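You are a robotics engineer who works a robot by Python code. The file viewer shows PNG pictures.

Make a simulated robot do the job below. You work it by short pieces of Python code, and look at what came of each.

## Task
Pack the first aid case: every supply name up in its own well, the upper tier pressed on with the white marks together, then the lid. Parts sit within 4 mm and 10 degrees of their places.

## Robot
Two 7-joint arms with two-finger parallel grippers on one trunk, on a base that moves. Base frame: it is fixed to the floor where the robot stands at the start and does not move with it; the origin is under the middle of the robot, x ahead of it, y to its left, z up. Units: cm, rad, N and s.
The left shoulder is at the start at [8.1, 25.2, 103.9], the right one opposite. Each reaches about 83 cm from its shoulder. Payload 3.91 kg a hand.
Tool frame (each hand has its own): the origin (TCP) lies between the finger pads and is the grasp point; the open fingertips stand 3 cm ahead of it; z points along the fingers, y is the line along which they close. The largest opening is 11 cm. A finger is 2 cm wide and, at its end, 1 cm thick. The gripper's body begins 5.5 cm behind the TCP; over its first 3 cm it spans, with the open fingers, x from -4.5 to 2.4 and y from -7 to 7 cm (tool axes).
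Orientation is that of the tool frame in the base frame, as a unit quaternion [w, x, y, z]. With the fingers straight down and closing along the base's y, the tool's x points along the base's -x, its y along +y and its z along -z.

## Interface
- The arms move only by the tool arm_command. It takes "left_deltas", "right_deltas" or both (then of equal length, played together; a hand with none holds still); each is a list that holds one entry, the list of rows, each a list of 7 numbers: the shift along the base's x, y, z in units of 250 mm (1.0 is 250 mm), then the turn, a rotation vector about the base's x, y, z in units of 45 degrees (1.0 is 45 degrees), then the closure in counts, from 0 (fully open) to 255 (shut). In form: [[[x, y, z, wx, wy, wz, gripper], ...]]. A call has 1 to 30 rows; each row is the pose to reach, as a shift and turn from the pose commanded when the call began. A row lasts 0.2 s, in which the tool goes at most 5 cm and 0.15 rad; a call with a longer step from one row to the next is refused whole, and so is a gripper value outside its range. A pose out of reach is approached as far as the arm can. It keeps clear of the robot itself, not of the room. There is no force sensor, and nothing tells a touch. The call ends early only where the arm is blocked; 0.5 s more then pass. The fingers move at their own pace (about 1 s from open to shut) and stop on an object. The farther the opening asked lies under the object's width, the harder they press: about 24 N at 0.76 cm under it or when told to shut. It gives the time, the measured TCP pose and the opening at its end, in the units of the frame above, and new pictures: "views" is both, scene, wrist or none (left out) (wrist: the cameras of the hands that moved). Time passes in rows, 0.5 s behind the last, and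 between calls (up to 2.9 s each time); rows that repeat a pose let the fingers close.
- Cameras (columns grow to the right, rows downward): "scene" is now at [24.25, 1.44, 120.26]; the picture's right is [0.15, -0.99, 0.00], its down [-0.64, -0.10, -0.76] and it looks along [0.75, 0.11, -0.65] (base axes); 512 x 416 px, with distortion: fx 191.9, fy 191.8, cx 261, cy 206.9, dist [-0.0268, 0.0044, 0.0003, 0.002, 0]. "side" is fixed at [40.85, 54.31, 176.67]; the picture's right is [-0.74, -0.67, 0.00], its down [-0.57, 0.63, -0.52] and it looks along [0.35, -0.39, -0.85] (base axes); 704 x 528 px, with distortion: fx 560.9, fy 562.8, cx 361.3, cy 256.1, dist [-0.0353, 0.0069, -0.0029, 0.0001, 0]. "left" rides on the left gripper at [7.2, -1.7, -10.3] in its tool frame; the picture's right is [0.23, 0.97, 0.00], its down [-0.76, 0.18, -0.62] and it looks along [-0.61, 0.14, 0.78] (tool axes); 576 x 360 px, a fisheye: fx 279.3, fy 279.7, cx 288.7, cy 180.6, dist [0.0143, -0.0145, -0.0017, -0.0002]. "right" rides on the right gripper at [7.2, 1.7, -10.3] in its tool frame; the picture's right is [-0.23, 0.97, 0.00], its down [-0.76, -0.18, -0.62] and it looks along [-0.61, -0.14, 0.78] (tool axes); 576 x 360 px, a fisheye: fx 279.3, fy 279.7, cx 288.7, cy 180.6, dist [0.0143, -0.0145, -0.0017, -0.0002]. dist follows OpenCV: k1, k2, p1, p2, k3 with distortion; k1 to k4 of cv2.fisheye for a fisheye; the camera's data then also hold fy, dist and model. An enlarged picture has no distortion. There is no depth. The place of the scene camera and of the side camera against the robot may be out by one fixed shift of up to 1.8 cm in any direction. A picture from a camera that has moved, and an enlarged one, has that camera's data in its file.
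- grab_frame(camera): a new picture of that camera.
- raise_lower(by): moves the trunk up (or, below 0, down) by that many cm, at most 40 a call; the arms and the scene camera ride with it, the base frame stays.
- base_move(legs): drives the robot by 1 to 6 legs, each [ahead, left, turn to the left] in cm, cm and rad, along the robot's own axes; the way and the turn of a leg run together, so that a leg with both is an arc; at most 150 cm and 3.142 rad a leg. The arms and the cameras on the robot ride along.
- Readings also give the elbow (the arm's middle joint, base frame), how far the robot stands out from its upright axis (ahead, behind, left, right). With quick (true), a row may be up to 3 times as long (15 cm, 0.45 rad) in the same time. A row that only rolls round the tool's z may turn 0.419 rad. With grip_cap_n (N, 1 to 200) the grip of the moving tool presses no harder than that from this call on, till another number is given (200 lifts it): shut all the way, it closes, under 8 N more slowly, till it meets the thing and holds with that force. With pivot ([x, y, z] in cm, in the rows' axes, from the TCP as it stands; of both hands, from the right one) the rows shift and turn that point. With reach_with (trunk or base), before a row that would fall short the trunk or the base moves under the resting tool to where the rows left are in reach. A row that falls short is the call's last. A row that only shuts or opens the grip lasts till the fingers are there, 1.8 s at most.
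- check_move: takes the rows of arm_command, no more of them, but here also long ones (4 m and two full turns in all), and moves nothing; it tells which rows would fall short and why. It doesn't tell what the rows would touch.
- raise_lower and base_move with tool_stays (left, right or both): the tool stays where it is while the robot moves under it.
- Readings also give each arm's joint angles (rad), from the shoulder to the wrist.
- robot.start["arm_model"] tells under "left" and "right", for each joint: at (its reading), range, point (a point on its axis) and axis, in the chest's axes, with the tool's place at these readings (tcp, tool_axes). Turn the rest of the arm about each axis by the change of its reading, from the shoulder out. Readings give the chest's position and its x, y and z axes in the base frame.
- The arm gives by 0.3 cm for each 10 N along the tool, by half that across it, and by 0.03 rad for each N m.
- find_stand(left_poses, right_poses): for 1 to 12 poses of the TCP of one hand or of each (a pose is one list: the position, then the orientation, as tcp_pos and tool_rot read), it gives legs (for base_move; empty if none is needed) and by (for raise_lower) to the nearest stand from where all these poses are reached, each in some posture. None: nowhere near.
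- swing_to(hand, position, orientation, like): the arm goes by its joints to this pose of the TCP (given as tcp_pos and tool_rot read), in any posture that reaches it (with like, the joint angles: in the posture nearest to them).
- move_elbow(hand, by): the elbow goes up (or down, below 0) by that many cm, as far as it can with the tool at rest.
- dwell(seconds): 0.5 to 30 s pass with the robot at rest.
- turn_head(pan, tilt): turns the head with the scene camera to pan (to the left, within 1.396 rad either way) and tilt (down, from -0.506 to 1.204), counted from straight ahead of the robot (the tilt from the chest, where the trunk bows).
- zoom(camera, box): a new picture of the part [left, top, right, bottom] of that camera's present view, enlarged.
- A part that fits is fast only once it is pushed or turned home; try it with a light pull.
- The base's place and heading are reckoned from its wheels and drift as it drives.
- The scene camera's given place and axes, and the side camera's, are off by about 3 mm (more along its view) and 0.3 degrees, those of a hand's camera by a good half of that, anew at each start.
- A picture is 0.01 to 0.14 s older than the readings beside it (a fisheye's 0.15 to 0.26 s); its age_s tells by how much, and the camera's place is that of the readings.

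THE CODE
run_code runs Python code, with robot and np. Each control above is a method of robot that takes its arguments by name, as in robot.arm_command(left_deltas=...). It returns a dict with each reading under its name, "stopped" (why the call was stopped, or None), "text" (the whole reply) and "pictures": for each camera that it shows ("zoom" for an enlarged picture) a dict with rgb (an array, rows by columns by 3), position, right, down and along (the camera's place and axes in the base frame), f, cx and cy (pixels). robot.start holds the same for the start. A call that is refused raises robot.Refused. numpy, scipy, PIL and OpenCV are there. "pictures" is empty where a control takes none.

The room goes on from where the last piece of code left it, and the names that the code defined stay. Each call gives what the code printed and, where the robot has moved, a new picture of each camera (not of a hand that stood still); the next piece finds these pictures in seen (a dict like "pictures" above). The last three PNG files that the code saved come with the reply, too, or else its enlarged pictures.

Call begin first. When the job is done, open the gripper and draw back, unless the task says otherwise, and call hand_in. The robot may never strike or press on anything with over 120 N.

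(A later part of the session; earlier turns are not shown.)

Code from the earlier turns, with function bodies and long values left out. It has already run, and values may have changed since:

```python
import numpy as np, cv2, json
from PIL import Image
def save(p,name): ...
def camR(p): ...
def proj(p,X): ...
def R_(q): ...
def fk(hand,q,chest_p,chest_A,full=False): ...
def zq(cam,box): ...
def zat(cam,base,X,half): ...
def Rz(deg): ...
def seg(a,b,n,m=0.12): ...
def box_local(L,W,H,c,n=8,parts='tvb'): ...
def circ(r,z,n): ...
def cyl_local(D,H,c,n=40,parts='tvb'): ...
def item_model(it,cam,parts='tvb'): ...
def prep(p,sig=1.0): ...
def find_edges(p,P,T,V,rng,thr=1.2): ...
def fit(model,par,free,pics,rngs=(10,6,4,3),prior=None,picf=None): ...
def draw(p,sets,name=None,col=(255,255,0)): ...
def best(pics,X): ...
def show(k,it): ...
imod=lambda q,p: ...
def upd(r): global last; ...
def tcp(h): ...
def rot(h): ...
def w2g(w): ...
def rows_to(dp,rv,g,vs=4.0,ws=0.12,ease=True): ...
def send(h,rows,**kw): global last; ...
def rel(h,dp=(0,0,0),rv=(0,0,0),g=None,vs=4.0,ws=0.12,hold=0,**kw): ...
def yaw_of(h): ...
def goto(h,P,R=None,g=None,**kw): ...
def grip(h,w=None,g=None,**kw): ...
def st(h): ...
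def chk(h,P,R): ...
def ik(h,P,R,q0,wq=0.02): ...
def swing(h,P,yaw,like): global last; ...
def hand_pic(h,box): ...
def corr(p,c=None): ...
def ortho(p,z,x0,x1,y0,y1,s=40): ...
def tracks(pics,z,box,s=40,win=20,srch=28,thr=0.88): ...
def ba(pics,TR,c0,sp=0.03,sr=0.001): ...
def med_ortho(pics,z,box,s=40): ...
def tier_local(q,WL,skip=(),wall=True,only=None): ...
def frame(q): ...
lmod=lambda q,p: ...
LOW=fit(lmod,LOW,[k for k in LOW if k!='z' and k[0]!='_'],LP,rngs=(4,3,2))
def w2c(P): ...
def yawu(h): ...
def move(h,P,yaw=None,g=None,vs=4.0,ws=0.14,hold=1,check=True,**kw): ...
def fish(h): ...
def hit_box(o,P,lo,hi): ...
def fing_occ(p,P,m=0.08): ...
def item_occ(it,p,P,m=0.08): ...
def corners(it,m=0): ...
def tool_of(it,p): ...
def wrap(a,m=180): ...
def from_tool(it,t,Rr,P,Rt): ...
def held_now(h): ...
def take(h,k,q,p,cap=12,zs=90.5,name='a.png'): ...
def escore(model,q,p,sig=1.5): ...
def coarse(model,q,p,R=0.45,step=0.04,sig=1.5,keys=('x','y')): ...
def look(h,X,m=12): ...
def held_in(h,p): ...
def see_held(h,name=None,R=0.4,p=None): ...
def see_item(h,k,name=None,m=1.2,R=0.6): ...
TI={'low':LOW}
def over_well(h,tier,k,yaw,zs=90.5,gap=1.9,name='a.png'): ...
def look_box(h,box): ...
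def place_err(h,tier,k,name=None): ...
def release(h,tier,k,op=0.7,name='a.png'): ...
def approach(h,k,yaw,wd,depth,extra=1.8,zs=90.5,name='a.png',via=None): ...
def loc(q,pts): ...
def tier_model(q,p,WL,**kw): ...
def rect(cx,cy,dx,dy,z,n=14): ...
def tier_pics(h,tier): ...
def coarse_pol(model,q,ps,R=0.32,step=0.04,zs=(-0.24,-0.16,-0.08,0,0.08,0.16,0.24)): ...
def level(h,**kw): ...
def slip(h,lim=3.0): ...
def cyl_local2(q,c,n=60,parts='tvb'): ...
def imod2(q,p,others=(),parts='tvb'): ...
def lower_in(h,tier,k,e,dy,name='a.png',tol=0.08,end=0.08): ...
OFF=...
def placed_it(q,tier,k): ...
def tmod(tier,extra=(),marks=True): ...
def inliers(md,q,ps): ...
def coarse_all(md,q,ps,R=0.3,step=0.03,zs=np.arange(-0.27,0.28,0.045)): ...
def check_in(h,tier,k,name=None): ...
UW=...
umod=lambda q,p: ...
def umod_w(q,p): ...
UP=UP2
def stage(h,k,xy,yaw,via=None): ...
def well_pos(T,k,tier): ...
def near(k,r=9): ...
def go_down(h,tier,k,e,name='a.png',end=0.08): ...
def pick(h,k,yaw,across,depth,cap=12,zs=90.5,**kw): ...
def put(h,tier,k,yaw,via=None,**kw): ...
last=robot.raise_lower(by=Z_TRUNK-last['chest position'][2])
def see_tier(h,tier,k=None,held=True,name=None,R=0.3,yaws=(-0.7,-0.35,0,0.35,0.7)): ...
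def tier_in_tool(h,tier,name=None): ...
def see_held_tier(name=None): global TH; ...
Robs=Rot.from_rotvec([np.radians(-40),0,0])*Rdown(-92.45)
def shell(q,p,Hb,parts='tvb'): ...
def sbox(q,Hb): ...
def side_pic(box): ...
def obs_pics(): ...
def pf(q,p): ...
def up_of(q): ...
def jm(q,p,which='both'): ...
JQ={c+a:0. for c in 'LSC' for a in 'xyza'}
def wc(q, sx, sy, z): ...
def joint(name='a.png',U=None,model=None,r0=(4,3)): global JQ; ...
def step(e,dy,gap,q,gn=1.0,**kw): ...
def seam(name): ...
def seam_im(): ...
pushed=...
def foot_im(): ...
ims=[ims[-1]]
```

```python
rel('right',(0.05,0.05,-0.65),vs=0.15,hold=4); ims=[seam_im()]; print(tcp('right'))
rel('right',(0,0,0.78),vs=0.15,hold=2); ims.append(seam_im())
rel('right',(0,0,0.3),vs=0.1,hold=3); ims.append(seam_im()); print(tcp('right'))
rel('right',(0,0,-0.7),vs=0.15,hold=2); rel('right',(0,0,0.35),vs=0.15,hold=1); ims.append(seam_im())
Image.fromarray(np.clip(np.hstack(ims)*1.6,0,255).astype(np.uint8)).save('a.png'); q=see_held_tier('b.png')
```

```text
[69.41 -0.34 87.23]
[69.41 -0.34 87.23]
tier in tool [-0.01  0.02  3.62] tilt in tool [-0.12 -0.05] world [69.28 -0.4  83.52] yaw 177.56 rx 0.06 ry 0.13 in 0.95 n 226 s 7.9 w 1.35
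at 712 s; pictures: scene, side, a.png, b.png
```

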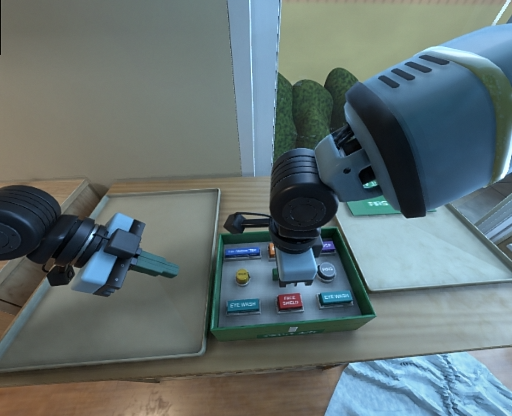

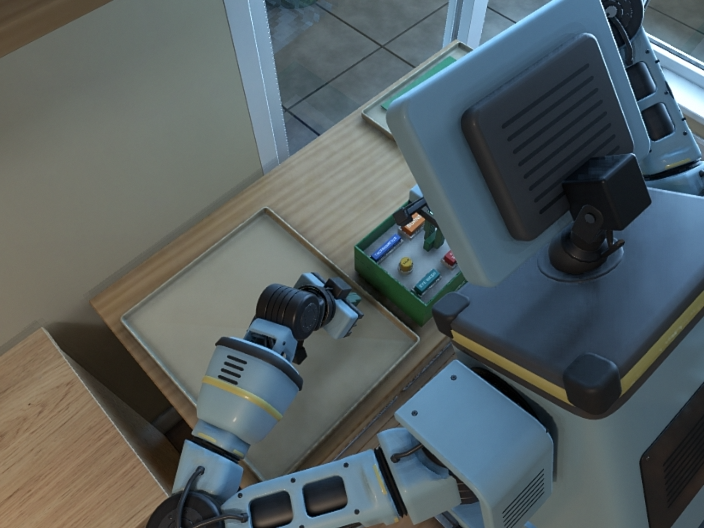

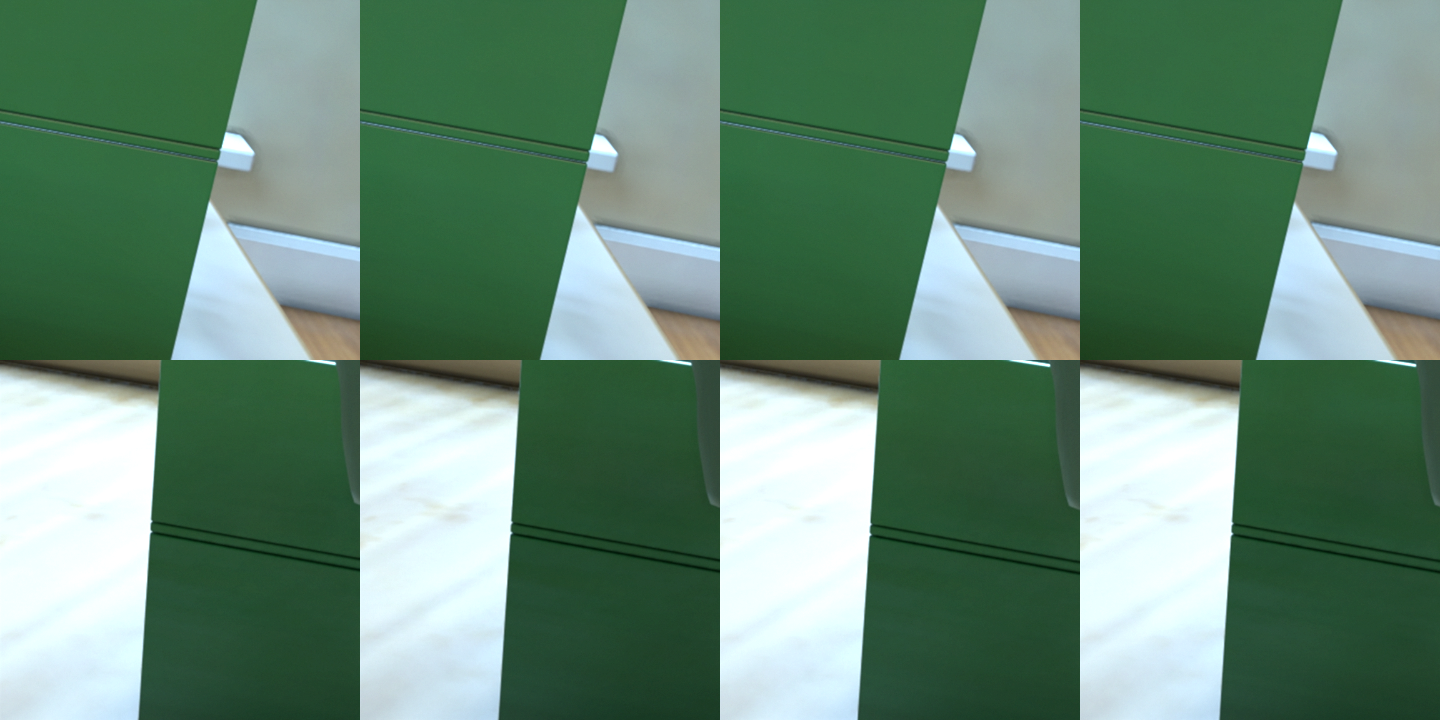

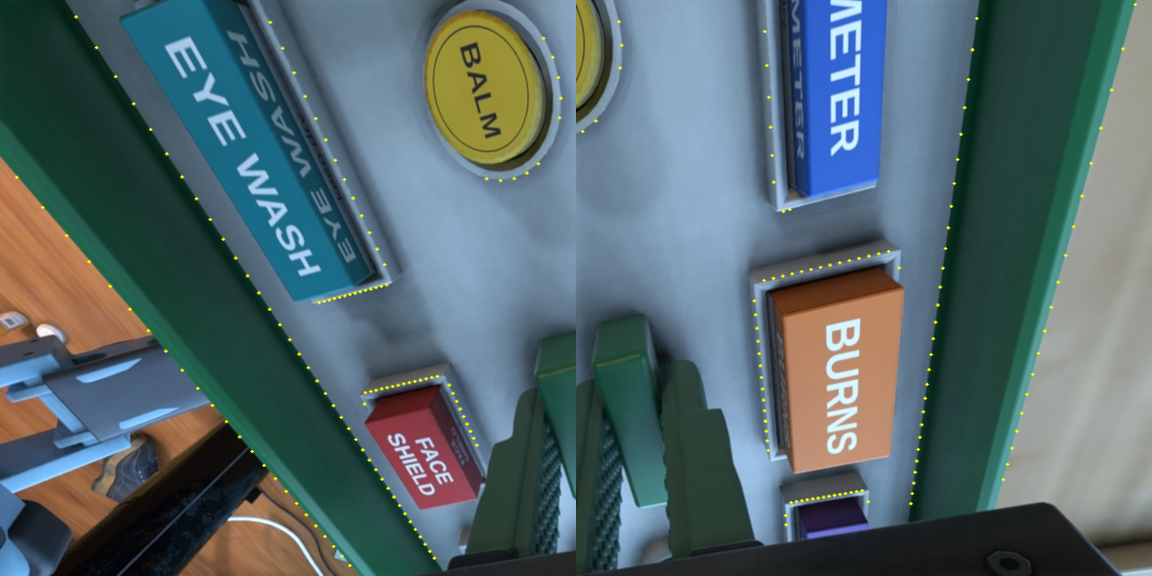

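```python
grip('right',2.6); rel('right',(0,0,4.5),(0,0,0.03),vs=1.0)
move('right',[70.5,-2,97],-50,hold=0); move('right',[70,-1,99],-2.4,g=0,hold=2); st('right')
UP.update(x=69.4,y=-0.25,z=83.5,yaw=177.55); TI['up']=UP
for k in UW: OFF[k]=(0,0,0)
VU=[]
for P,y in (((70,-1,99),-2.4),((69,2,98),60),((69,-3,98),-50)):
    move('right',P,y,hold=3); ps=tier_pics('right','up'); md=tmod('up',marks=False)
    q,s=max((coarse_all(md,dict(UP,yaw=UP['yaw']+a),ps,R=0.3) for a in(-0.4,0,0.4)),key=lambda a:a[1]); q=fit(md,q,['x','y','z','yaw','rx','ry'],ps,rngs=(3,2,2)); print({k:round(q[k],2) for k in('x','y','z','yaw','rx','ry','_in','_n')})
    Rq,oq=frame(q); Ru,ou=frame(UP); A_=Ru@Rq.T
    for p in ps:
        r=dict(p); r['position']=ou+A_@(p['position']-oq); r['tcp']=ou+A_@(p['tcp']-oq); r['right'],r['down'],r['along']=camR(p)@A_.T; VU.append(r)
for k in UW:
    it=placed_it(UP,'up',k); md=lambda q,p:imod2(q,p,(),'t')
    q=fit(md,it,['x','y','z','rx','ry']+(['yaw'] if it['kind']=='box' else []),VU,rngs=(5,3,2),prior={'rx':1,'ry':1})
    top=lambda a:frame(a)[1]+frame(a)[0]@[0,0,a['H']]
    print(k.ljust(8),top(q)-top(it),'dyaw %.1f tilt %.1f %.1f in %.2f n %d'%(q['yaw']-it['yaw'],q['rx'],q['ry'],q['_in'],q['_n']))
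Image.fromarray(med_ortho(VU,UP['z']+2.1,(58.5,80.5,-15,15),30)).save('a.png')
```

```text
right t 717.5 tcp [69.99 -1.04 99.02] yaw -2.52 zax [0.002, -0.0, -1.0] w 10.94 q [2.571, 0.438, -1.644, 1.997, 1.97, -1.518, 1.457] elb [62.59, -30.86, 118.53]
{'x': 69.49, 'y': -0.47, 'z': 83.57, 'yaw': 177.51, 'rx': -0.07, 'ry': 0.09, '_in': 0.99, '_n': 545}
{'x': 69.51, 'y': -0.33, 'z': 83.61, 'yaw': 177.59, 'rx': -0.17, 'ry': 0.16, '_in': 0.99, '_n': 528}
{'x': 69.4, 'y': -0.43, 'z': 83.6, 'yaw': 177.67, 'rx': 0.07, 'ry': 0.21, '_in': 0.97, '_n': 437}
eye1     [ 0.09 -0.05  0.04] dyaw 0.3 tilt 0.3 -0.2 in 0.98 n 128
face     [ 0.07 -0.04  0.08] dyaw 1.0 tilt 0.2 -4.1 in 0.93 n 168
eye2     [-0.05 -0.03  0.02] dyaw 0.0 tilt -0.1 2.9 in 1.00 n 81
pins     [ 0.06 -0.09 -0.31] dyaw 0.0 tilt 3.5 8.4 in 0.88 n 260
balm     [ 0.03 -0.02  0.04] dyaw 0.0 tilt -0.1 -4.1 in 0.97 n 219
glucose  [ 0.07 -0.1  -0.02] dyaw 0.2 tilt 0.4 0.0 in 1.00 n 220
burns    [ 0.06 -0.06 -0.01] dyaw 0.6 tilt 0.1 -0.2 in 1.00 n 240
thermo   [ 0.02 -0.06  0.12] dyaw -0.4 tilt -4.2 0.2 in 0.98 n 172
at 724 s; pictures: scene, right, side, a.png
```

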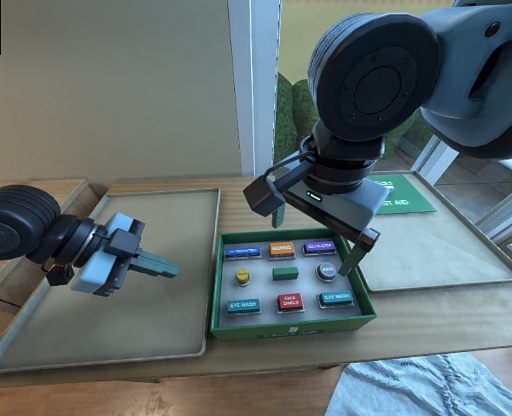

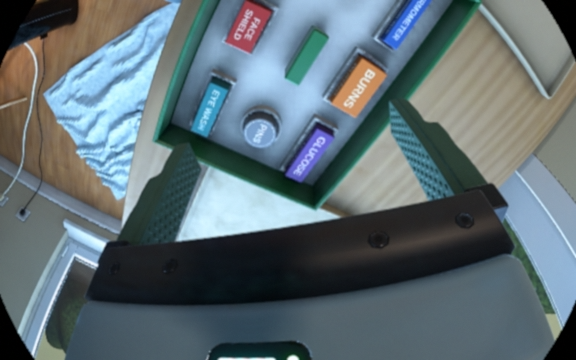

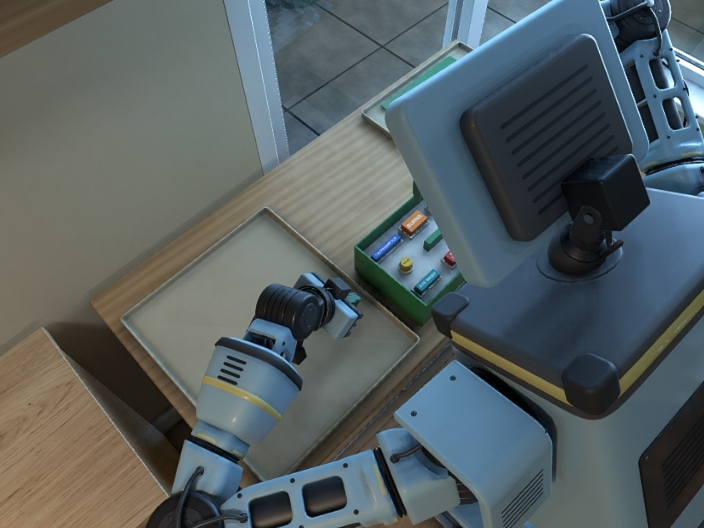

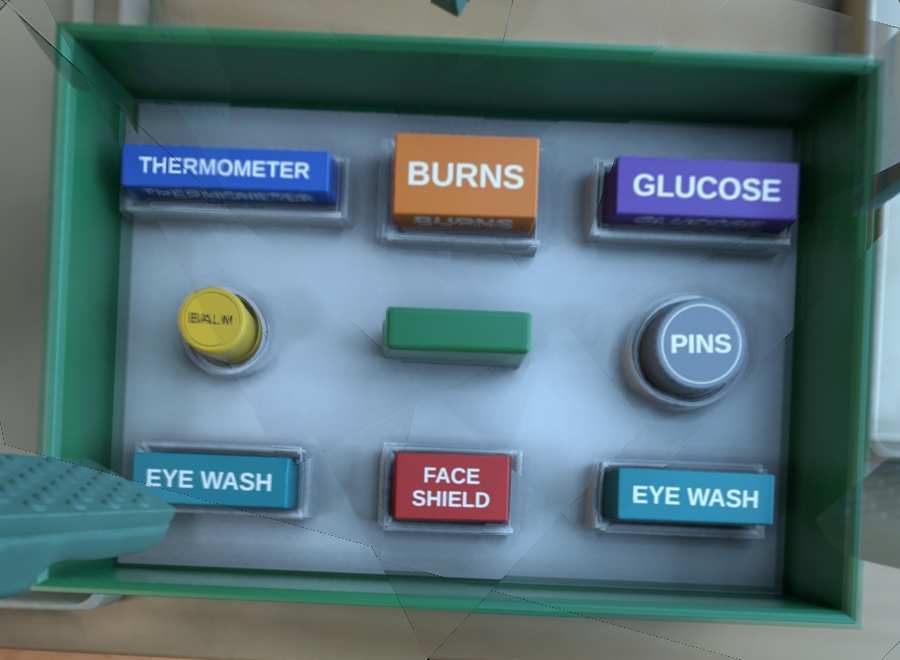

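```python
VU=[]; VI={k:[] for k in UW}
for P,y in (((70,-7,91),-2.4),((70,6,91),-2.4),((76,0,91),-2.4),((69,-5,91),80),((69,4,91),80),((67,-6,91),-60),((69,3,91),-45)):
    move('right',P,y,hold=3); ps=tier_pics('right','up'); md=tmod('up',marks=False)
    q,s=max((coarse_all(md,dict(UP,yaw=UP['yaw']+a),ps,R=0.3) for a in(-0.4,0,0.4)),key=lambda a:a[1]); q=fit(md,q,['x','y','z','yaw','rx','ry'],ps,rngs=(3,2,2))
    Rq,oq=frame(q); Ru,ou=frame(UP); A_=Ru@Rq.T; F=fish('right')
    for k in UW:
        it=placed_it(UP,'up',k); uv=proj(F,corners(it))
        if uv[:,1].min()>3 and uv[:,1].max()<200 and uv[:,0].min()>60 and uv[:,0].max()<516:
            p=look('right',corners(it,0.7)); r=dict(p); r['position']=ou+A_@(p['position']-oq); r['tcp']=ou+A_@(p['tcp']-oq); r['right'],r['down'],r['along']=camR(p)@A_.T; VI[k].append(r)
ims=[]
for k in UW:
    it=placed_it(UP,'up',k); md=lambda q,p:imod2(q,p,(),'t')
    q=fit(md,it,['x','y','z']+(['yaw'] if it['kind']=='box' else []),VI[k],rngs=(14,8,5))
    q=fit(md,q,['x','y','z','rx','ry']+(['yaw'] if it['kind']=='box' else []),VI[k],rngs=(5,4),prior={'rx':1,'ry':1})
    print(k.ljust(8),len(VI[k]),top(q)-top(it),'dyaw %.1f tilt %.1f %.1f in %.2f n %d'%(q['yaw']-it['yaw'],q['rx'],q['ry'],q['_in'],q['_n']))
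    if k in('pins','face','thermo','balm'): ims.append(np.hstack([cv2.resize(p['rgb'],(280,280)) for p in (VI[k]*4)[:4]]))
Image.fromarray(np.vstack(ims)).save('a.png')
move('right',[75,-15,95],30)
```

```text
eye1     1 [ 0.09 -0.12 -0.13] dyaw 0.1 tilt 0.2 0.6 in 1.00 n 56
face     3 [ 0.06 -0.02  0.05] dyaw 0.8 tilt 0.4 -0.7 in 0.82 n 153
eye2     1 [-0.03 -0.18  0.23] dyaw 0.5 tilt 0.1 2.4 in 0.98 n 56
pins     5 [ 0.03 -0.05 -0.02] dyaw 0.0 tilt -0.0 0.6 in 0.82 n 450
balm     4 [ 0.01 -0.01  0.08] dyaw 0.0 tilt -0.6 -0.3 in 0.86 n 360
glucose  3 [ 0.08 -0.07 -0.04] dyaw 0.1 tilt 0.2 0.5 in 0.91 n 168
burns    4 [ 0.06 -0.05 -0.02] dyaw 0.7 tilt 0.1 -0.2 in 0.96 n 181
thermo   3 [ 0.06 -0.05  0.11] dyaw 0.3 tilt 1.3 0.5 in 0.86 n 155
at 741 s; pictures: scene, right, side, a.png
```

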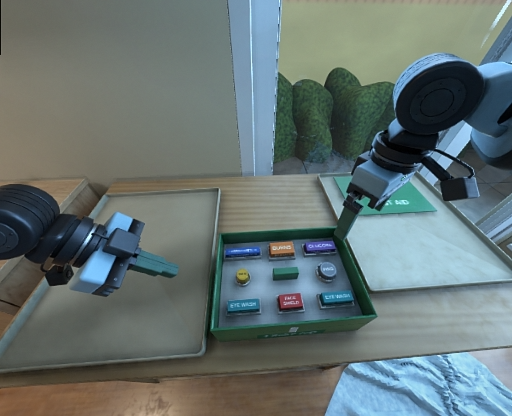

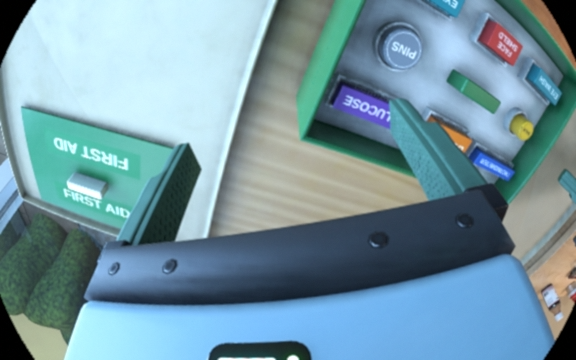

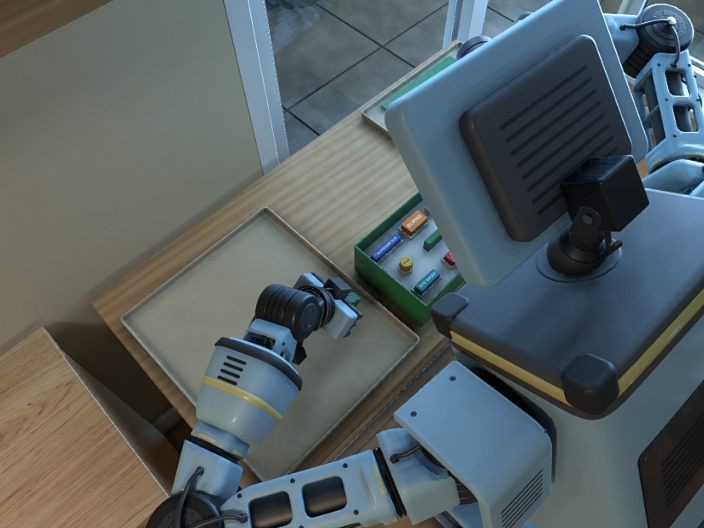

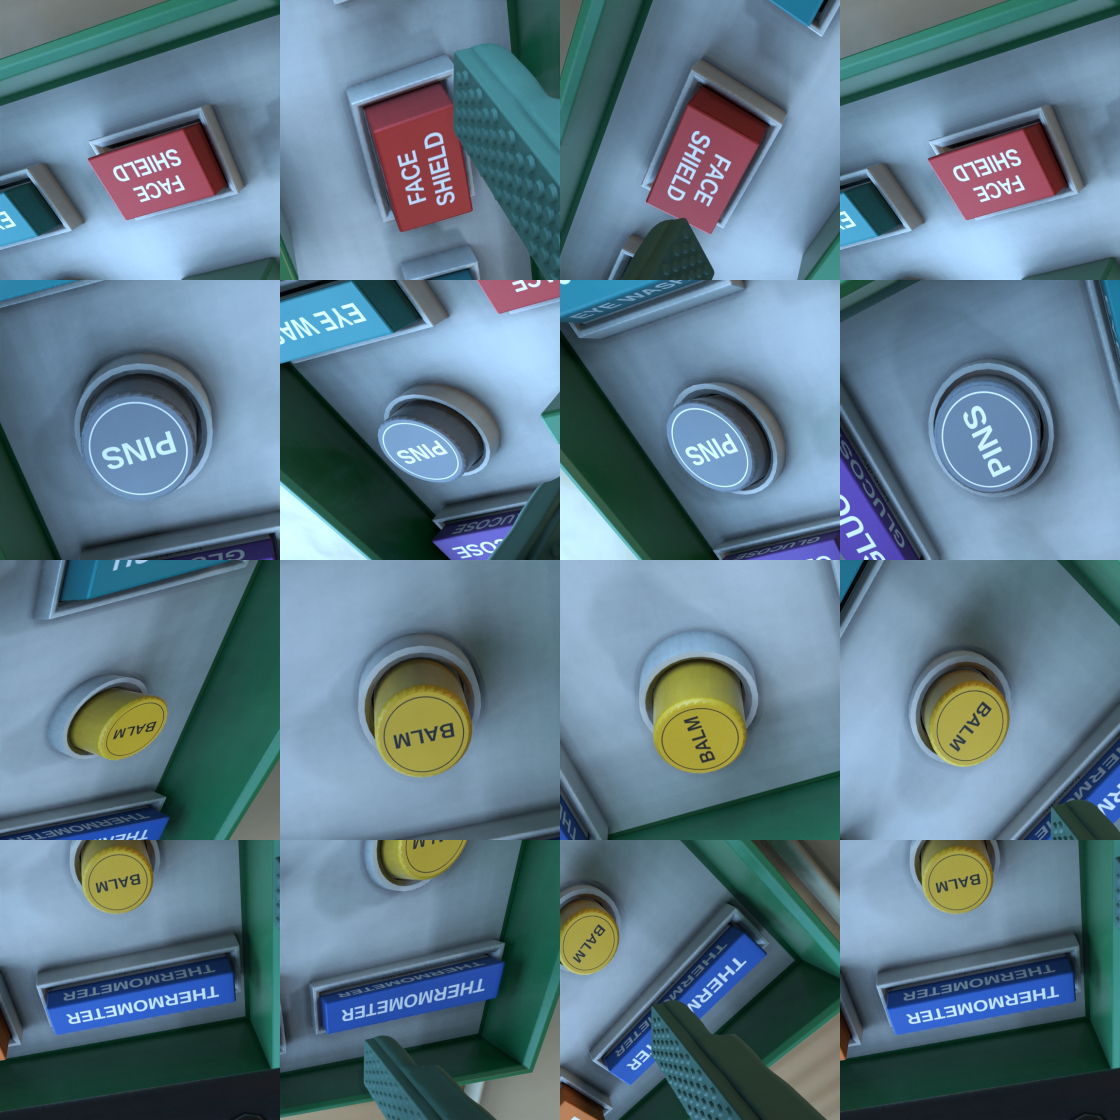

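```python
a=zq('scene',[216,288,268,330]); b=zq('scene',[310,282,362,324]); c_=zq('side',[405,262,450,296])
Image.fromarray(np.hstack([a['rgb'],b['rgb'],cv2.resize(c_['rgb'],(555,416))])).save('c.png')
LID=dict(x=95.9,y=-38.0,z=78.9,yaw=-2.7,rx=0.,ry=0.,A=17.9,B=25.75,Hw=0.0)
print(chk('right',(92,-38,93),87.3)[:200],'|',chk('right',(95.8,-38,86),87.3)[:200],'|',chk('right',(95.8,-38,82.5),87.3)[:200])
move('right',[84,-35,93],70,hold=0); move('right',[92,-38,93],87.3,hold=3); st('right')
VL=[look_box('right',[100,0,480,200])]; save(VL[0],'a.png')
move('right',[90,-38,93],0,hold=3); VL.append(look_box('right',[100,0,480,200]))
move('right',[92,-44,91],87.3,hold=3); VL.append(look_box('right',[100,0,480,200]))
Image.fromarray(np.hstack([ortho(p,78.9,84,108,-53,-23,20) for p in VL])).save('b.png')
```

```text
every row is in reach | every row is in reach | every row is in reach
right t 744.5 tcp [ 91.78 -38.04  93.13] yaw 87.41 zax [0.0014, 0.0014, -1.0] w 10.94 q [2.29, 0.649, -1.684, 0.836, 1.676, -1.637, -1.459] elb [61.14, -37.13, 109.82]
at 751 s; pictures: scene, right, side, c.png, a.png, b.png
```

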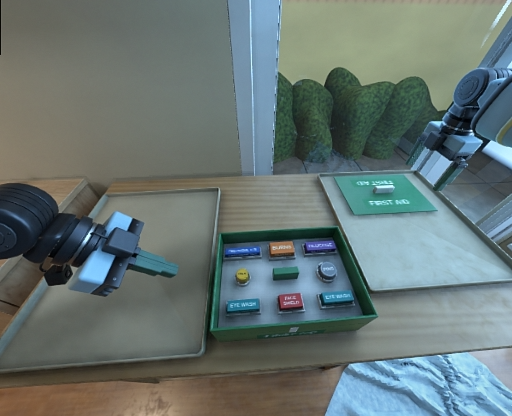

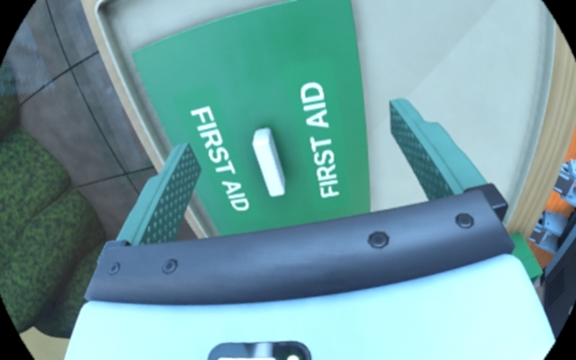

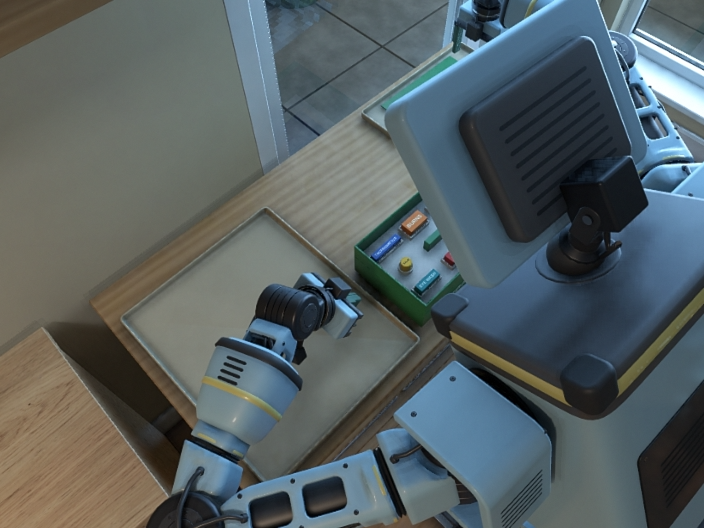

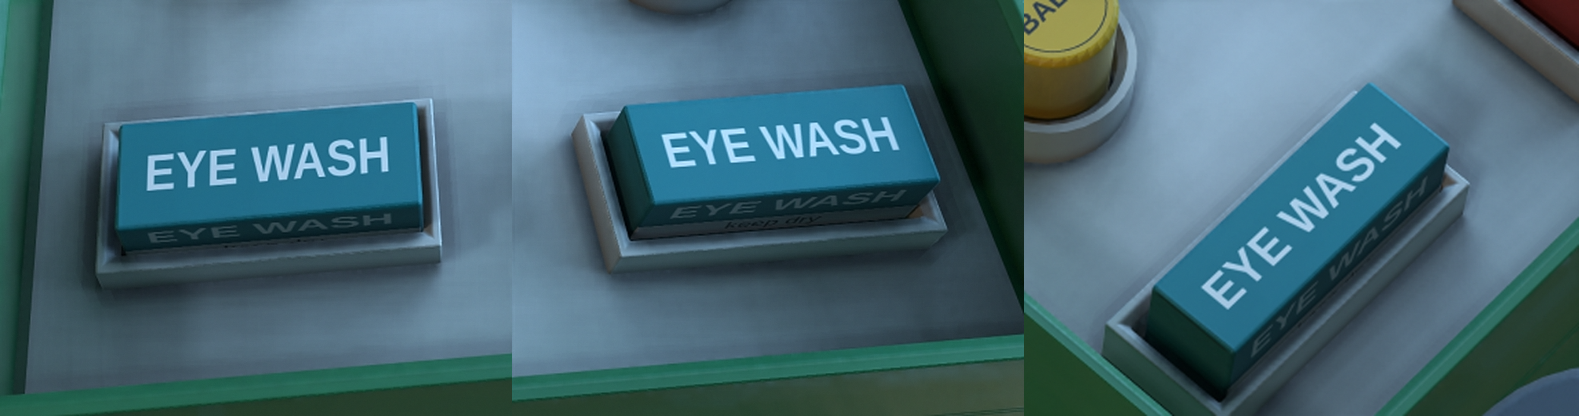

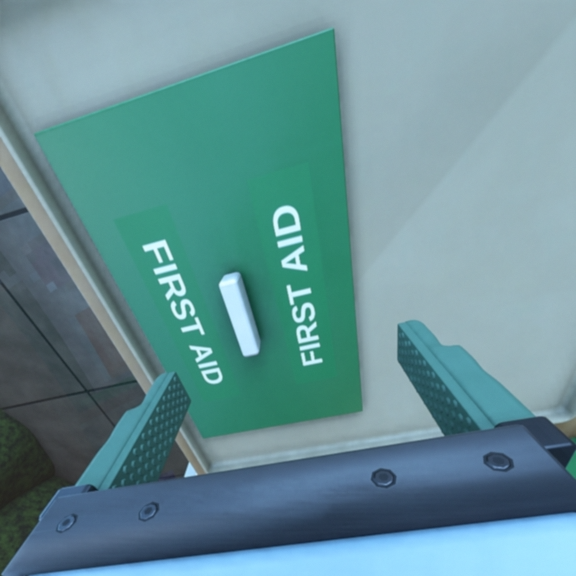

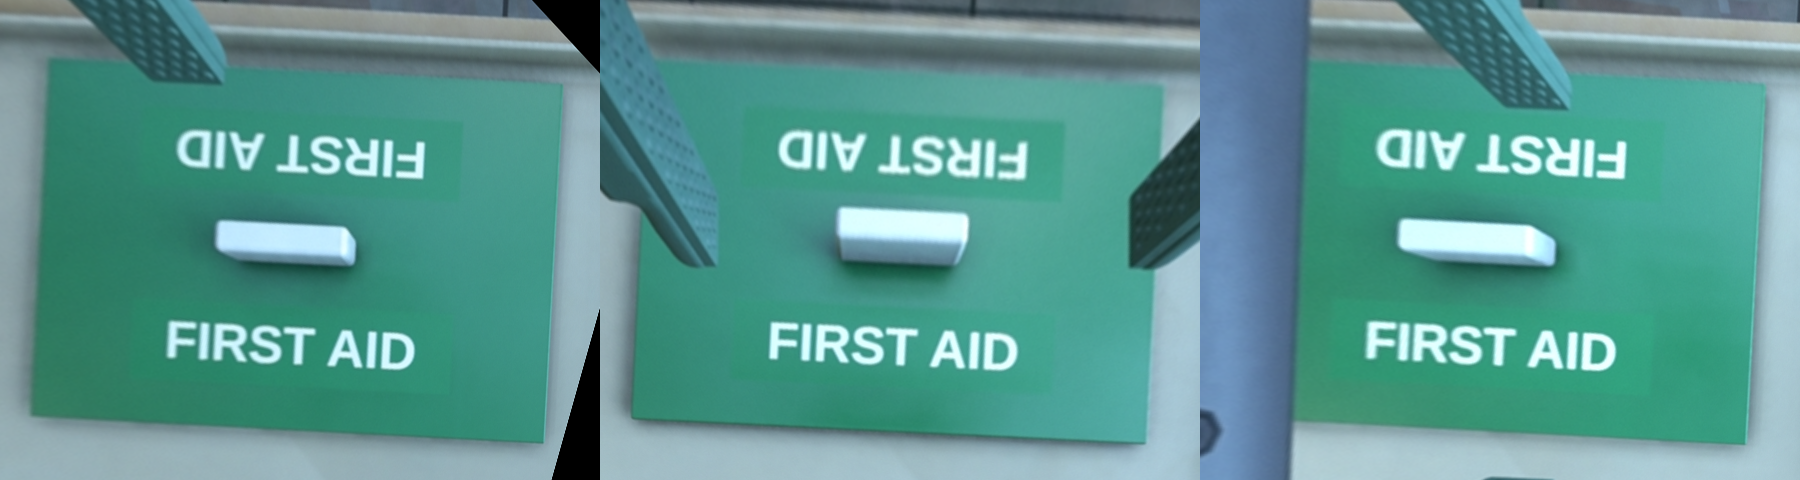

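```python
LID.update(x=95.5,y=-37.83,yaw=-3.05,z=78.9,hL=5.4,hW=1.35,hH=2.5)
def lid_model(q,p,handle=True):
    R,o=frame(q); c=R.T@(p['position']-o)
    P,T=rect(0,0,q['A'],q['B'],0,60); V=np.ones(len(P),bool)
    if handle:
        P2,T2,V2=box_local(q['hW'],q['hL'],q['hH'],c,n=10,parts='tv'); P=np.vstack([P,P2]);T=np.vstack([T,T2]);V=np.r_[V,V2]
    P=P@R.T+o; return P,T@R.T,V&~fing_occ(p,P,0.2)
LID=fit(lambda q,p:lid_model(q,p,False),LID,['x','y','z','yaw'],VL,rngs=(6,4,3)); LID=fit(lid_model,LID,['hL','hW','hH'],VL,rngs=(4,3,2)); show('lid',LID)
def see_lid(q0,name=None,free=('x','y','z','yaw'),rngs=(12,8,5,3),pri=None):
    ps=[look_box('right',[90,0,300,210]),look_box('right',[270,0,480,210])]; q0=q0(ps[0]) if callable(q0) else q0
    q=fit(lid_model,q0,list(free),ps,rngs=rngs,prior=pri or {'z':0.05}); t,Rr=tool_of(q,ps[0]); print('lid in tool',t,'tilt',np.degrees(Rr[:2,2]),'world',frame(q)[1],'yaw %.2f rx %.2f ry %.2f in %.2f n %d'%(q['yaw'],q['rx'],q['ry'],q['_in'],q['_n']))
    if name: Image.fromarray(np.hstack([draw(a,[lid_model(q,a)]) for a in ps])).save(name)
    return q,ps[0],t,Rr
yl=LID['yaw']+90
move('right',[LID['x'],LID['y'],88],yl,g=w2g(3.2),hold=1); move('right',[LID['x'],LID['y'],86],yl,hold=2)
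q,p,t,Rr=see_lid(LID)
rel('right',p['Rt']@np.array([t[0],t[1],t[2]-3.55]),(0,0,np.radians(wrap(q['yaw']-yawu('right'),90))),vs=0.8,hold=2)
for i in range(3):
    q,p,t,Rr=see_lid(q,'a.png')
    if abs(t[0])<0.12 and abs(t[1])<0.12 and abs(t[2]-3.55)<0.2: break
    rel('right',p['Rt']@np.array([t[0],t[1],t[2]-3.55])*0.8,hold=2)
st('right')
```

```text
lid       x 95.46 y -37.82 z 78.97 yaw -2.87 rx 0.00 ry 0.00 A 17.90 B 25.75 Hw 0.00 hL 5.57 hW 1.37 hH 2.44 _n 670.00 _in 0.96 _med 0.37
lid in tool [-0.14  0.28  6.96] tilt [-0.02 -0.06] world [ 95.4  -37.76  79.15] yaw -2.92 rx 0.00 ry 0.00 in 0.94 n 180
lid in tool [-0.14  0.08  3.44] tilt [ 0.05 -0.05] world [ 95.6  -37.65  79.06] yaw -2.78 rx 0.00 ry 0.00 in 0.93 n 163
lid in tool [-0.02  0.12  3.57] tilt [ 0.1  -0.04] world [ 95.4  -37.79  78.92] yaw -2.78 rx 0.00 ry 0.00 in 0.93 n 164
right t 754.7 tcp [ 95.47 -37.77  82.68] yaw 87.41 zax [-0.0001, -0.0028, -1.0] w 3.17 q [2.098, 0.422, -1.642, 0.405, 1.637, -1.497, -1.66] elb [65.63, -30.63, 103.38]
at 755 s; pictures: scene, right, side, a.png
```

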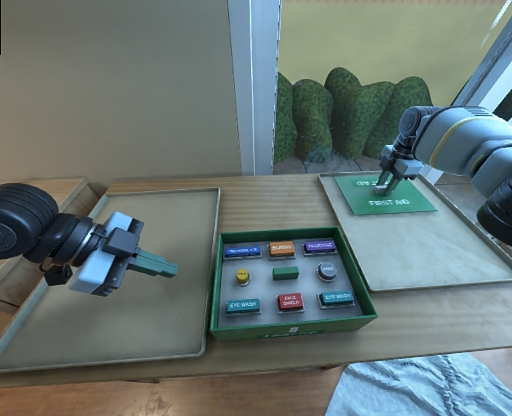

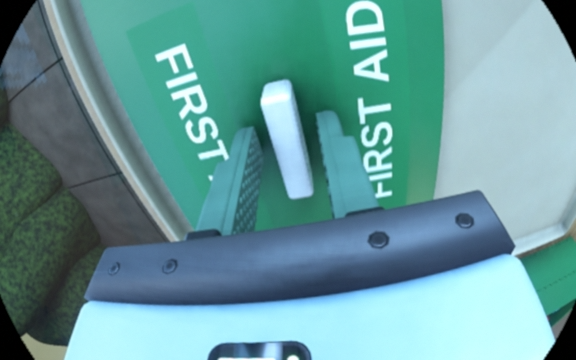

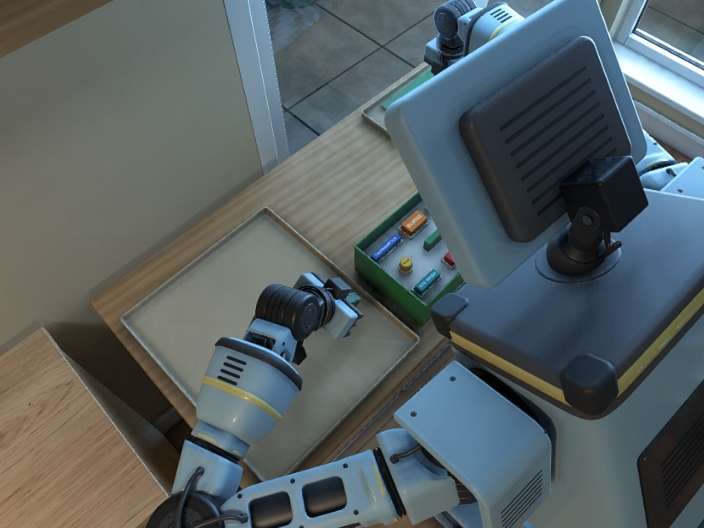

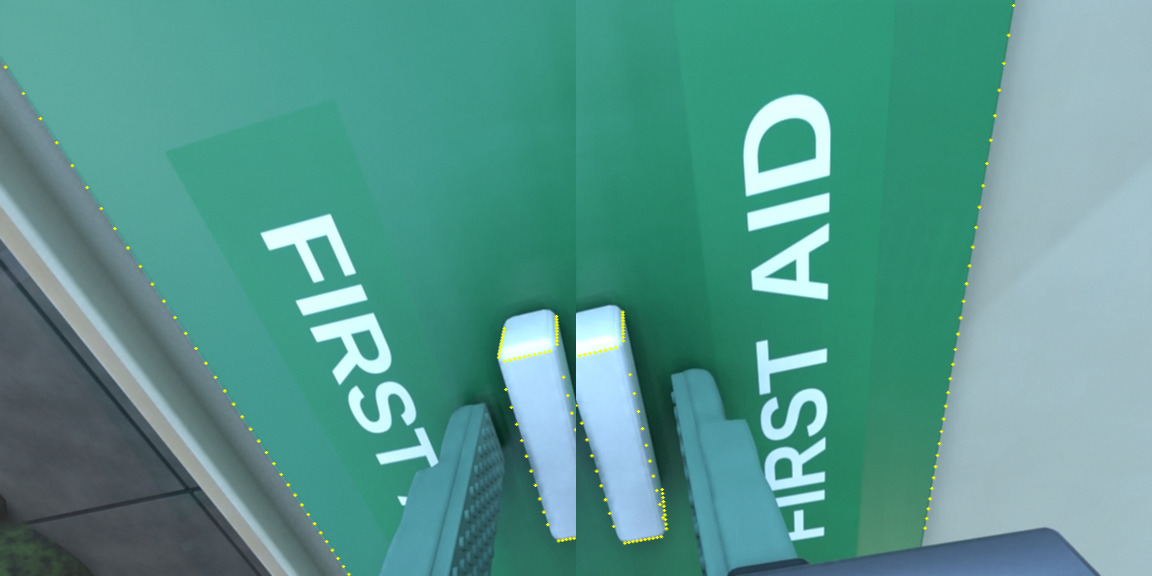

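```python
LH=(np.array([t[0],0.02,t[2]]),Rr)
def held_lid(name=None):
    global LH
    q,p,t,Rr=see_lid(lambda p:from_tool(LID,LH[0],LH[1],p['tcp'],p['Rt']),name,free=('x','y','z','yaw','rx','ry'),rngs=(8,5,3),pri={'z':0.05,'rx':0.1,'ry':0.1}); LH=(t,Rr); return q
send('right',[[0,0,0,0,0,0,255]]*4); print(last['right_gripper_width'])
rel('right',(0,0,2.4),vs=0.5,hold=1); q=held_lid()
move('right',[88,-36,94],87.4,vs=1.5,hold=0); move('right',[74,-16,94],87.5,vs=2,hold=0); move('right',[69.45,-0.3,93],87.55,vs=1.5,hold=3); st('right'); q=held_lid('b.png')
goto('left',tcp('left')+[0,0,3.0],Robs,hold=2)
save(zq('left',[120,20,460,220]),'a.png'); save(zq('scene',[195,205,390,350]),'c.png')
```

```text
1.36
lid in tool [-0.02  0.04  3.58] tilt [-0.05 -0.08] world [ 95.48 -37.77  81.47] yaw -2.83 rx -0.21 ry 0.02 in 0.93 n 121
right t 765.4 tcp [69.65 -0.49 92.81] yaw 88.06 zax [0.0015, 0.0042, -1.0] w 1.36 q [2.424, 0.433, -1.672, 2.061, 1.806, -1.464, -0.051] elb [64.24, -31.09, 114.18]
lid in tool [-0.02  0.04  3.57] tilt [ 0.09 -0.12] world [69.64 -0.6  89.32] yaw -2.10 rx 0.30 ry -0.14 in 0.95 n 120
at 766 s; pictures: scene, right, left, side, b.png, a.png, c.png
```

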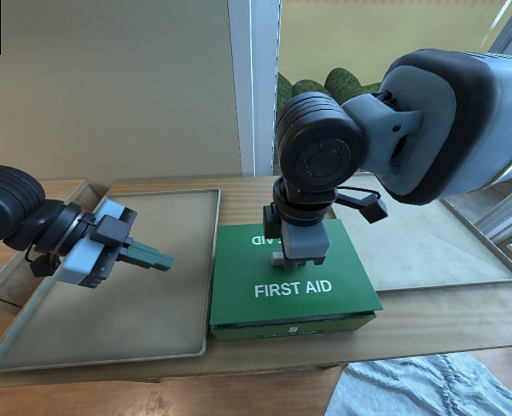

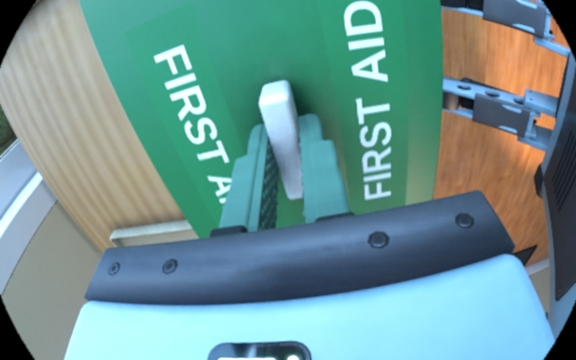

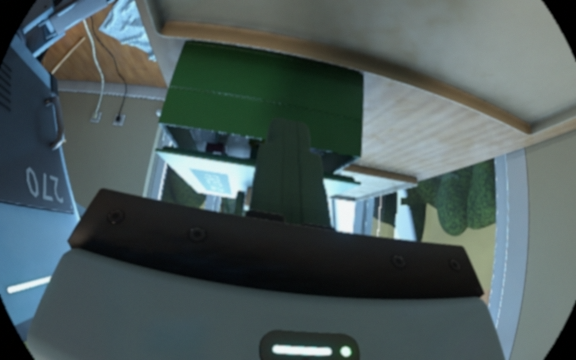

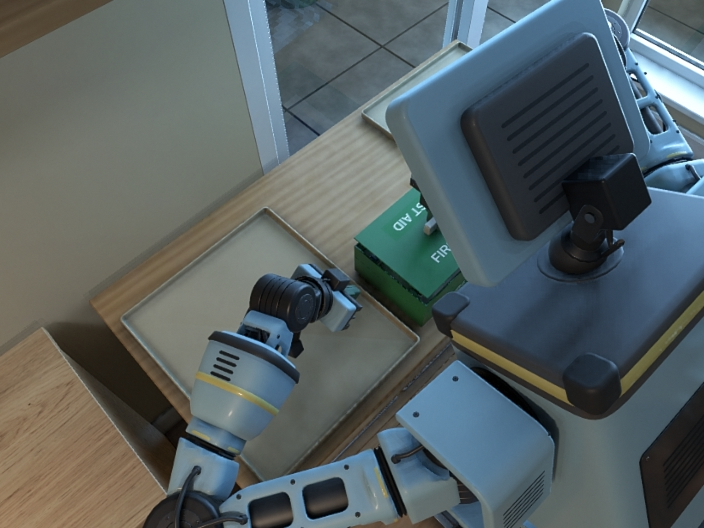

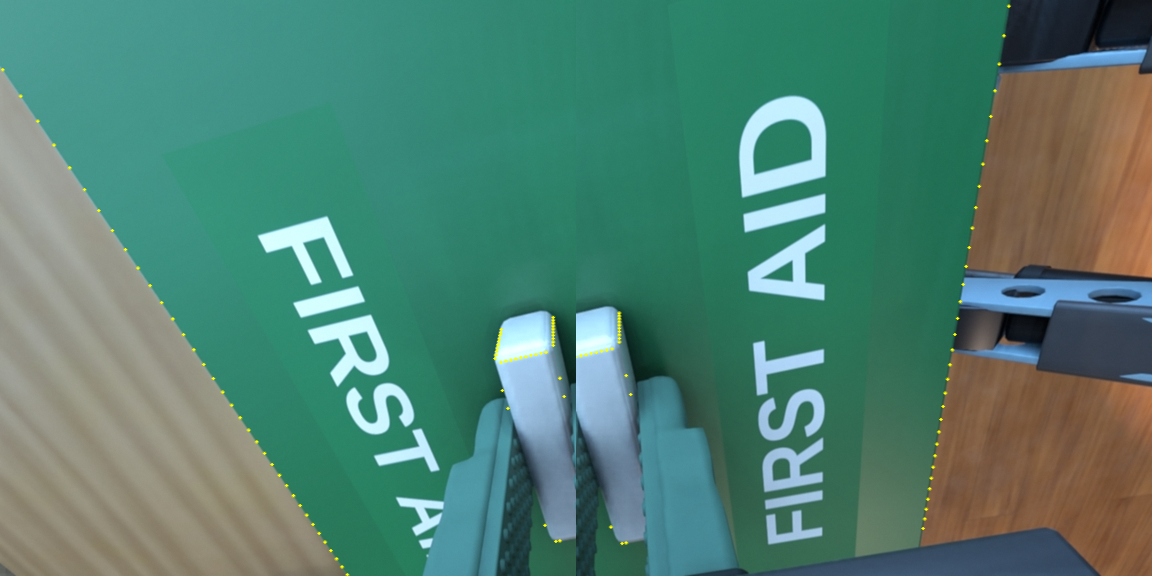

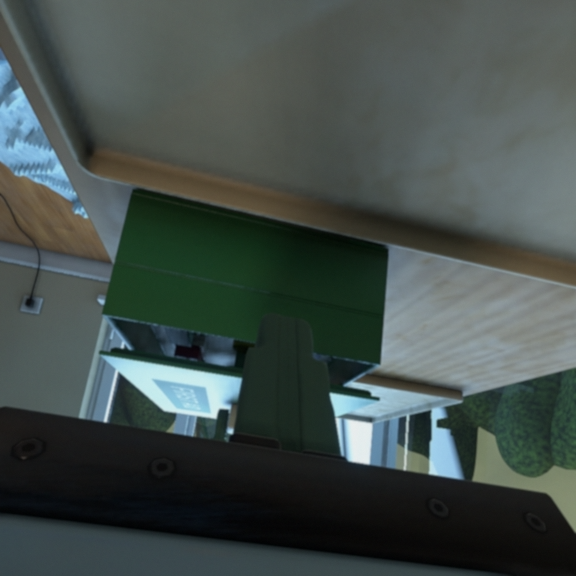

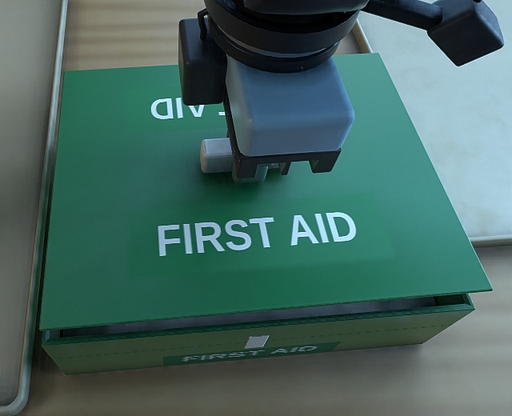

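```python
STK=dict(LOW,Hw=8.5,B=25.74)
def lid_of(q): return dict(LID,**{k:q[k] for k in('x','y','z','yaw','rx','ry')})
def jl(q,p,which='both'):
    Lq=lid_of(q); P,T,V=shell(STK,p,-0.47); V=V&~item_occ(sbox(Lq,-0.55),p,P,0.0)
    if p['cam']=='L': V=V&(P[:,2]>79.3)
    P2,T2,V2=lid_model(Lq,p,False)
    if which=='case': V2=V2&False
    return np.vstack([P,P2]),np.vstack([T,T2]),np.r_[V,V2]
def obs_pics():
    ps=[look('left',np.array([[60.5,13.2,80],[60.5,13.2,91],[66,13,84],[59,13,84]]),m=6),look('left',np.array([[79,12.2,80],[79,12.2,91],[73,12.5,84],[80,12.5,84]]),m=6)]
    for p in ps: p['cam']='L'
    for b in([340,205,457,293],[355,250,472,338]): p=side_pic(b); p['cam']='S'; ps.append(p)
    for b in([195,260,305,349],[285,252,395,341]): p=zq('scene',b); p['cam']='C'; ps.append(p)
    return ps
ZGOAL=8.75; JQ.update(Lx=0,Ly=0,Lz=0,La=0,Sx=0,Sy=-0.03,Sz=-0.1,Sa=-0.3)
e,dy,qj=joint(U=q,model=jl)
```

```text
joint err [-0.32  0.3  -2.04] dyaw -0.12 rx 0.52 ry -0.07 in 0.99 n 882 {'Lx': 0.04, 'Ly': 0.27, 'Lz': -0.16, 'La': 0.15, 'Sx': 0.03, 'Sy': -0.02, 'Sz': -0.23, 'Sa': -0.26, 'Cx': 0.06, 'Cy': -0.77, 'Cz': -1.16, 'Ca': 0.16}
at 766 s; pictures: a.png
```

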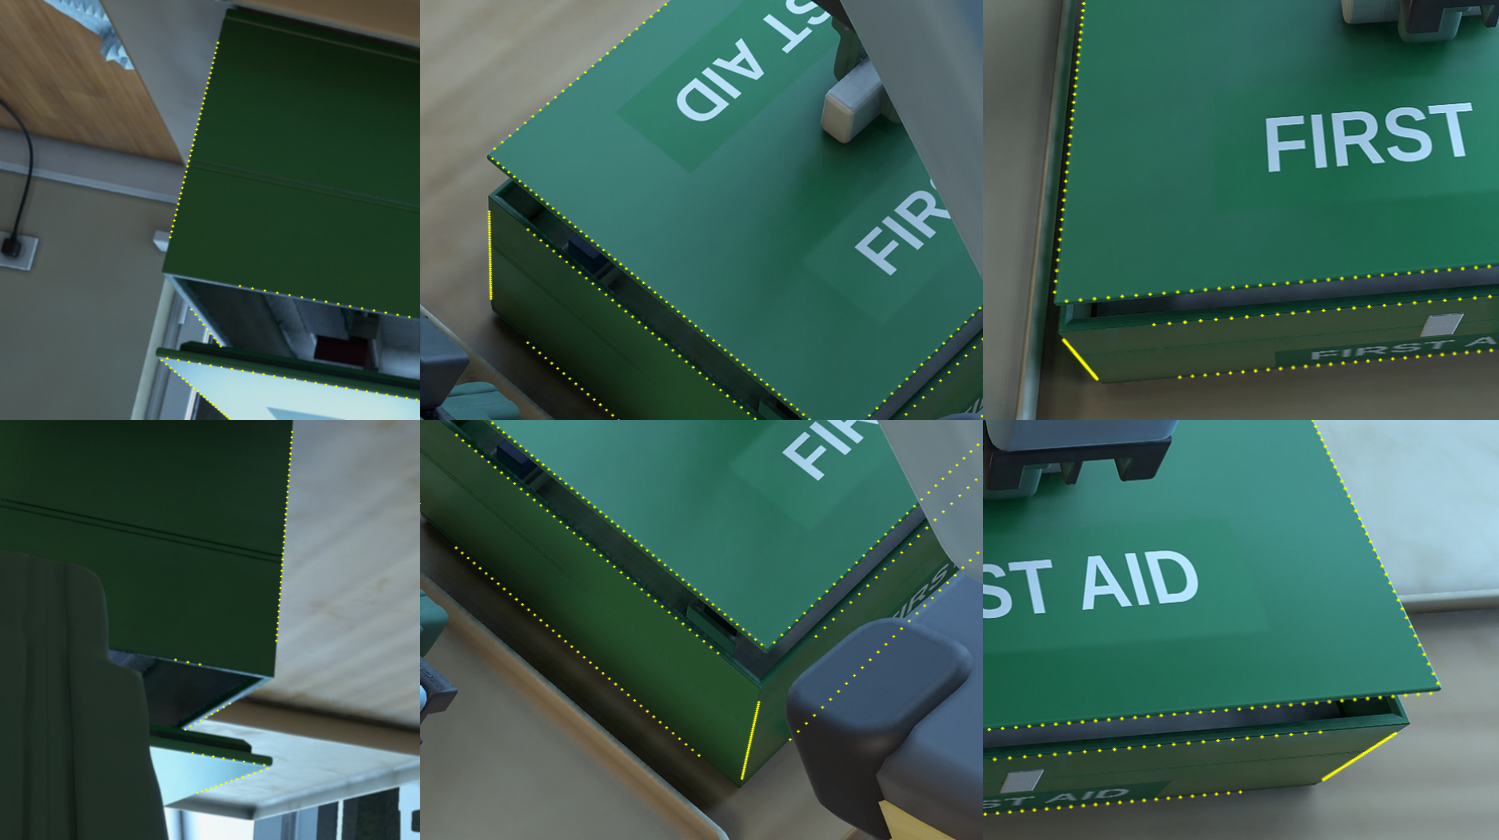

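```python
print(e,dy)
st('right')
e,dy,qj=step(e,dy,0.85,qj,model=jl)
print(e,dy)
st('right')
```

```text
[-0.32  0.3  -2.04] -0.12434911887041267
right t 766.1 tcp [69.66 -0.5  92.8 ] yaw 88.06 zax [0.0015, 0.0042, -1.0] w 1.36 q [2.424, 0.433, -1.672, 2.061, 1.806, -1.464, -0.051] elb [64.24, -31.09, 114.18]
right t 767.6 tcp [69.18 -0.1  91.86] yaw 88.06 zax [0.0015, 0.0042, -1.0] w 1.36 q [2.409, 0.419, -1.684, 2.075, 1.782, -1.449, -0.023] elb [64.45, -30.06, 113.99]
joint err [ 0.15 -0.21 -0.99] dyaw -0.35 rx 0.34 ry -0.05 in 0.96 n 852 {'Lx': 0.09, 'Ly': 0.24, 'Lz': -0.14, 'La': 0.43, 'Sx': 0.08, 'Sy': -0.04, 'Sz': -0.26, 'Sa': -0.13, 'Cx': 0.07, 'Cy': -0.77, 'Cz': -1.16, 'Ca': 0.14}
[ 0.15 -0.21 -0.99] -0.3525405151252414
right t 767.6 tcp [69.18 -0.1  91.86] yaw 88.06 zax [0.0015, 0.0042, -1.0] w 1.36 q [2.409, 0.419, -1.684, 2.075, 1.782, -1.449, -0.023] elb [64.45, -30.06, 113.99]
at 768 s; pictures: scene, right, side, a.png
```

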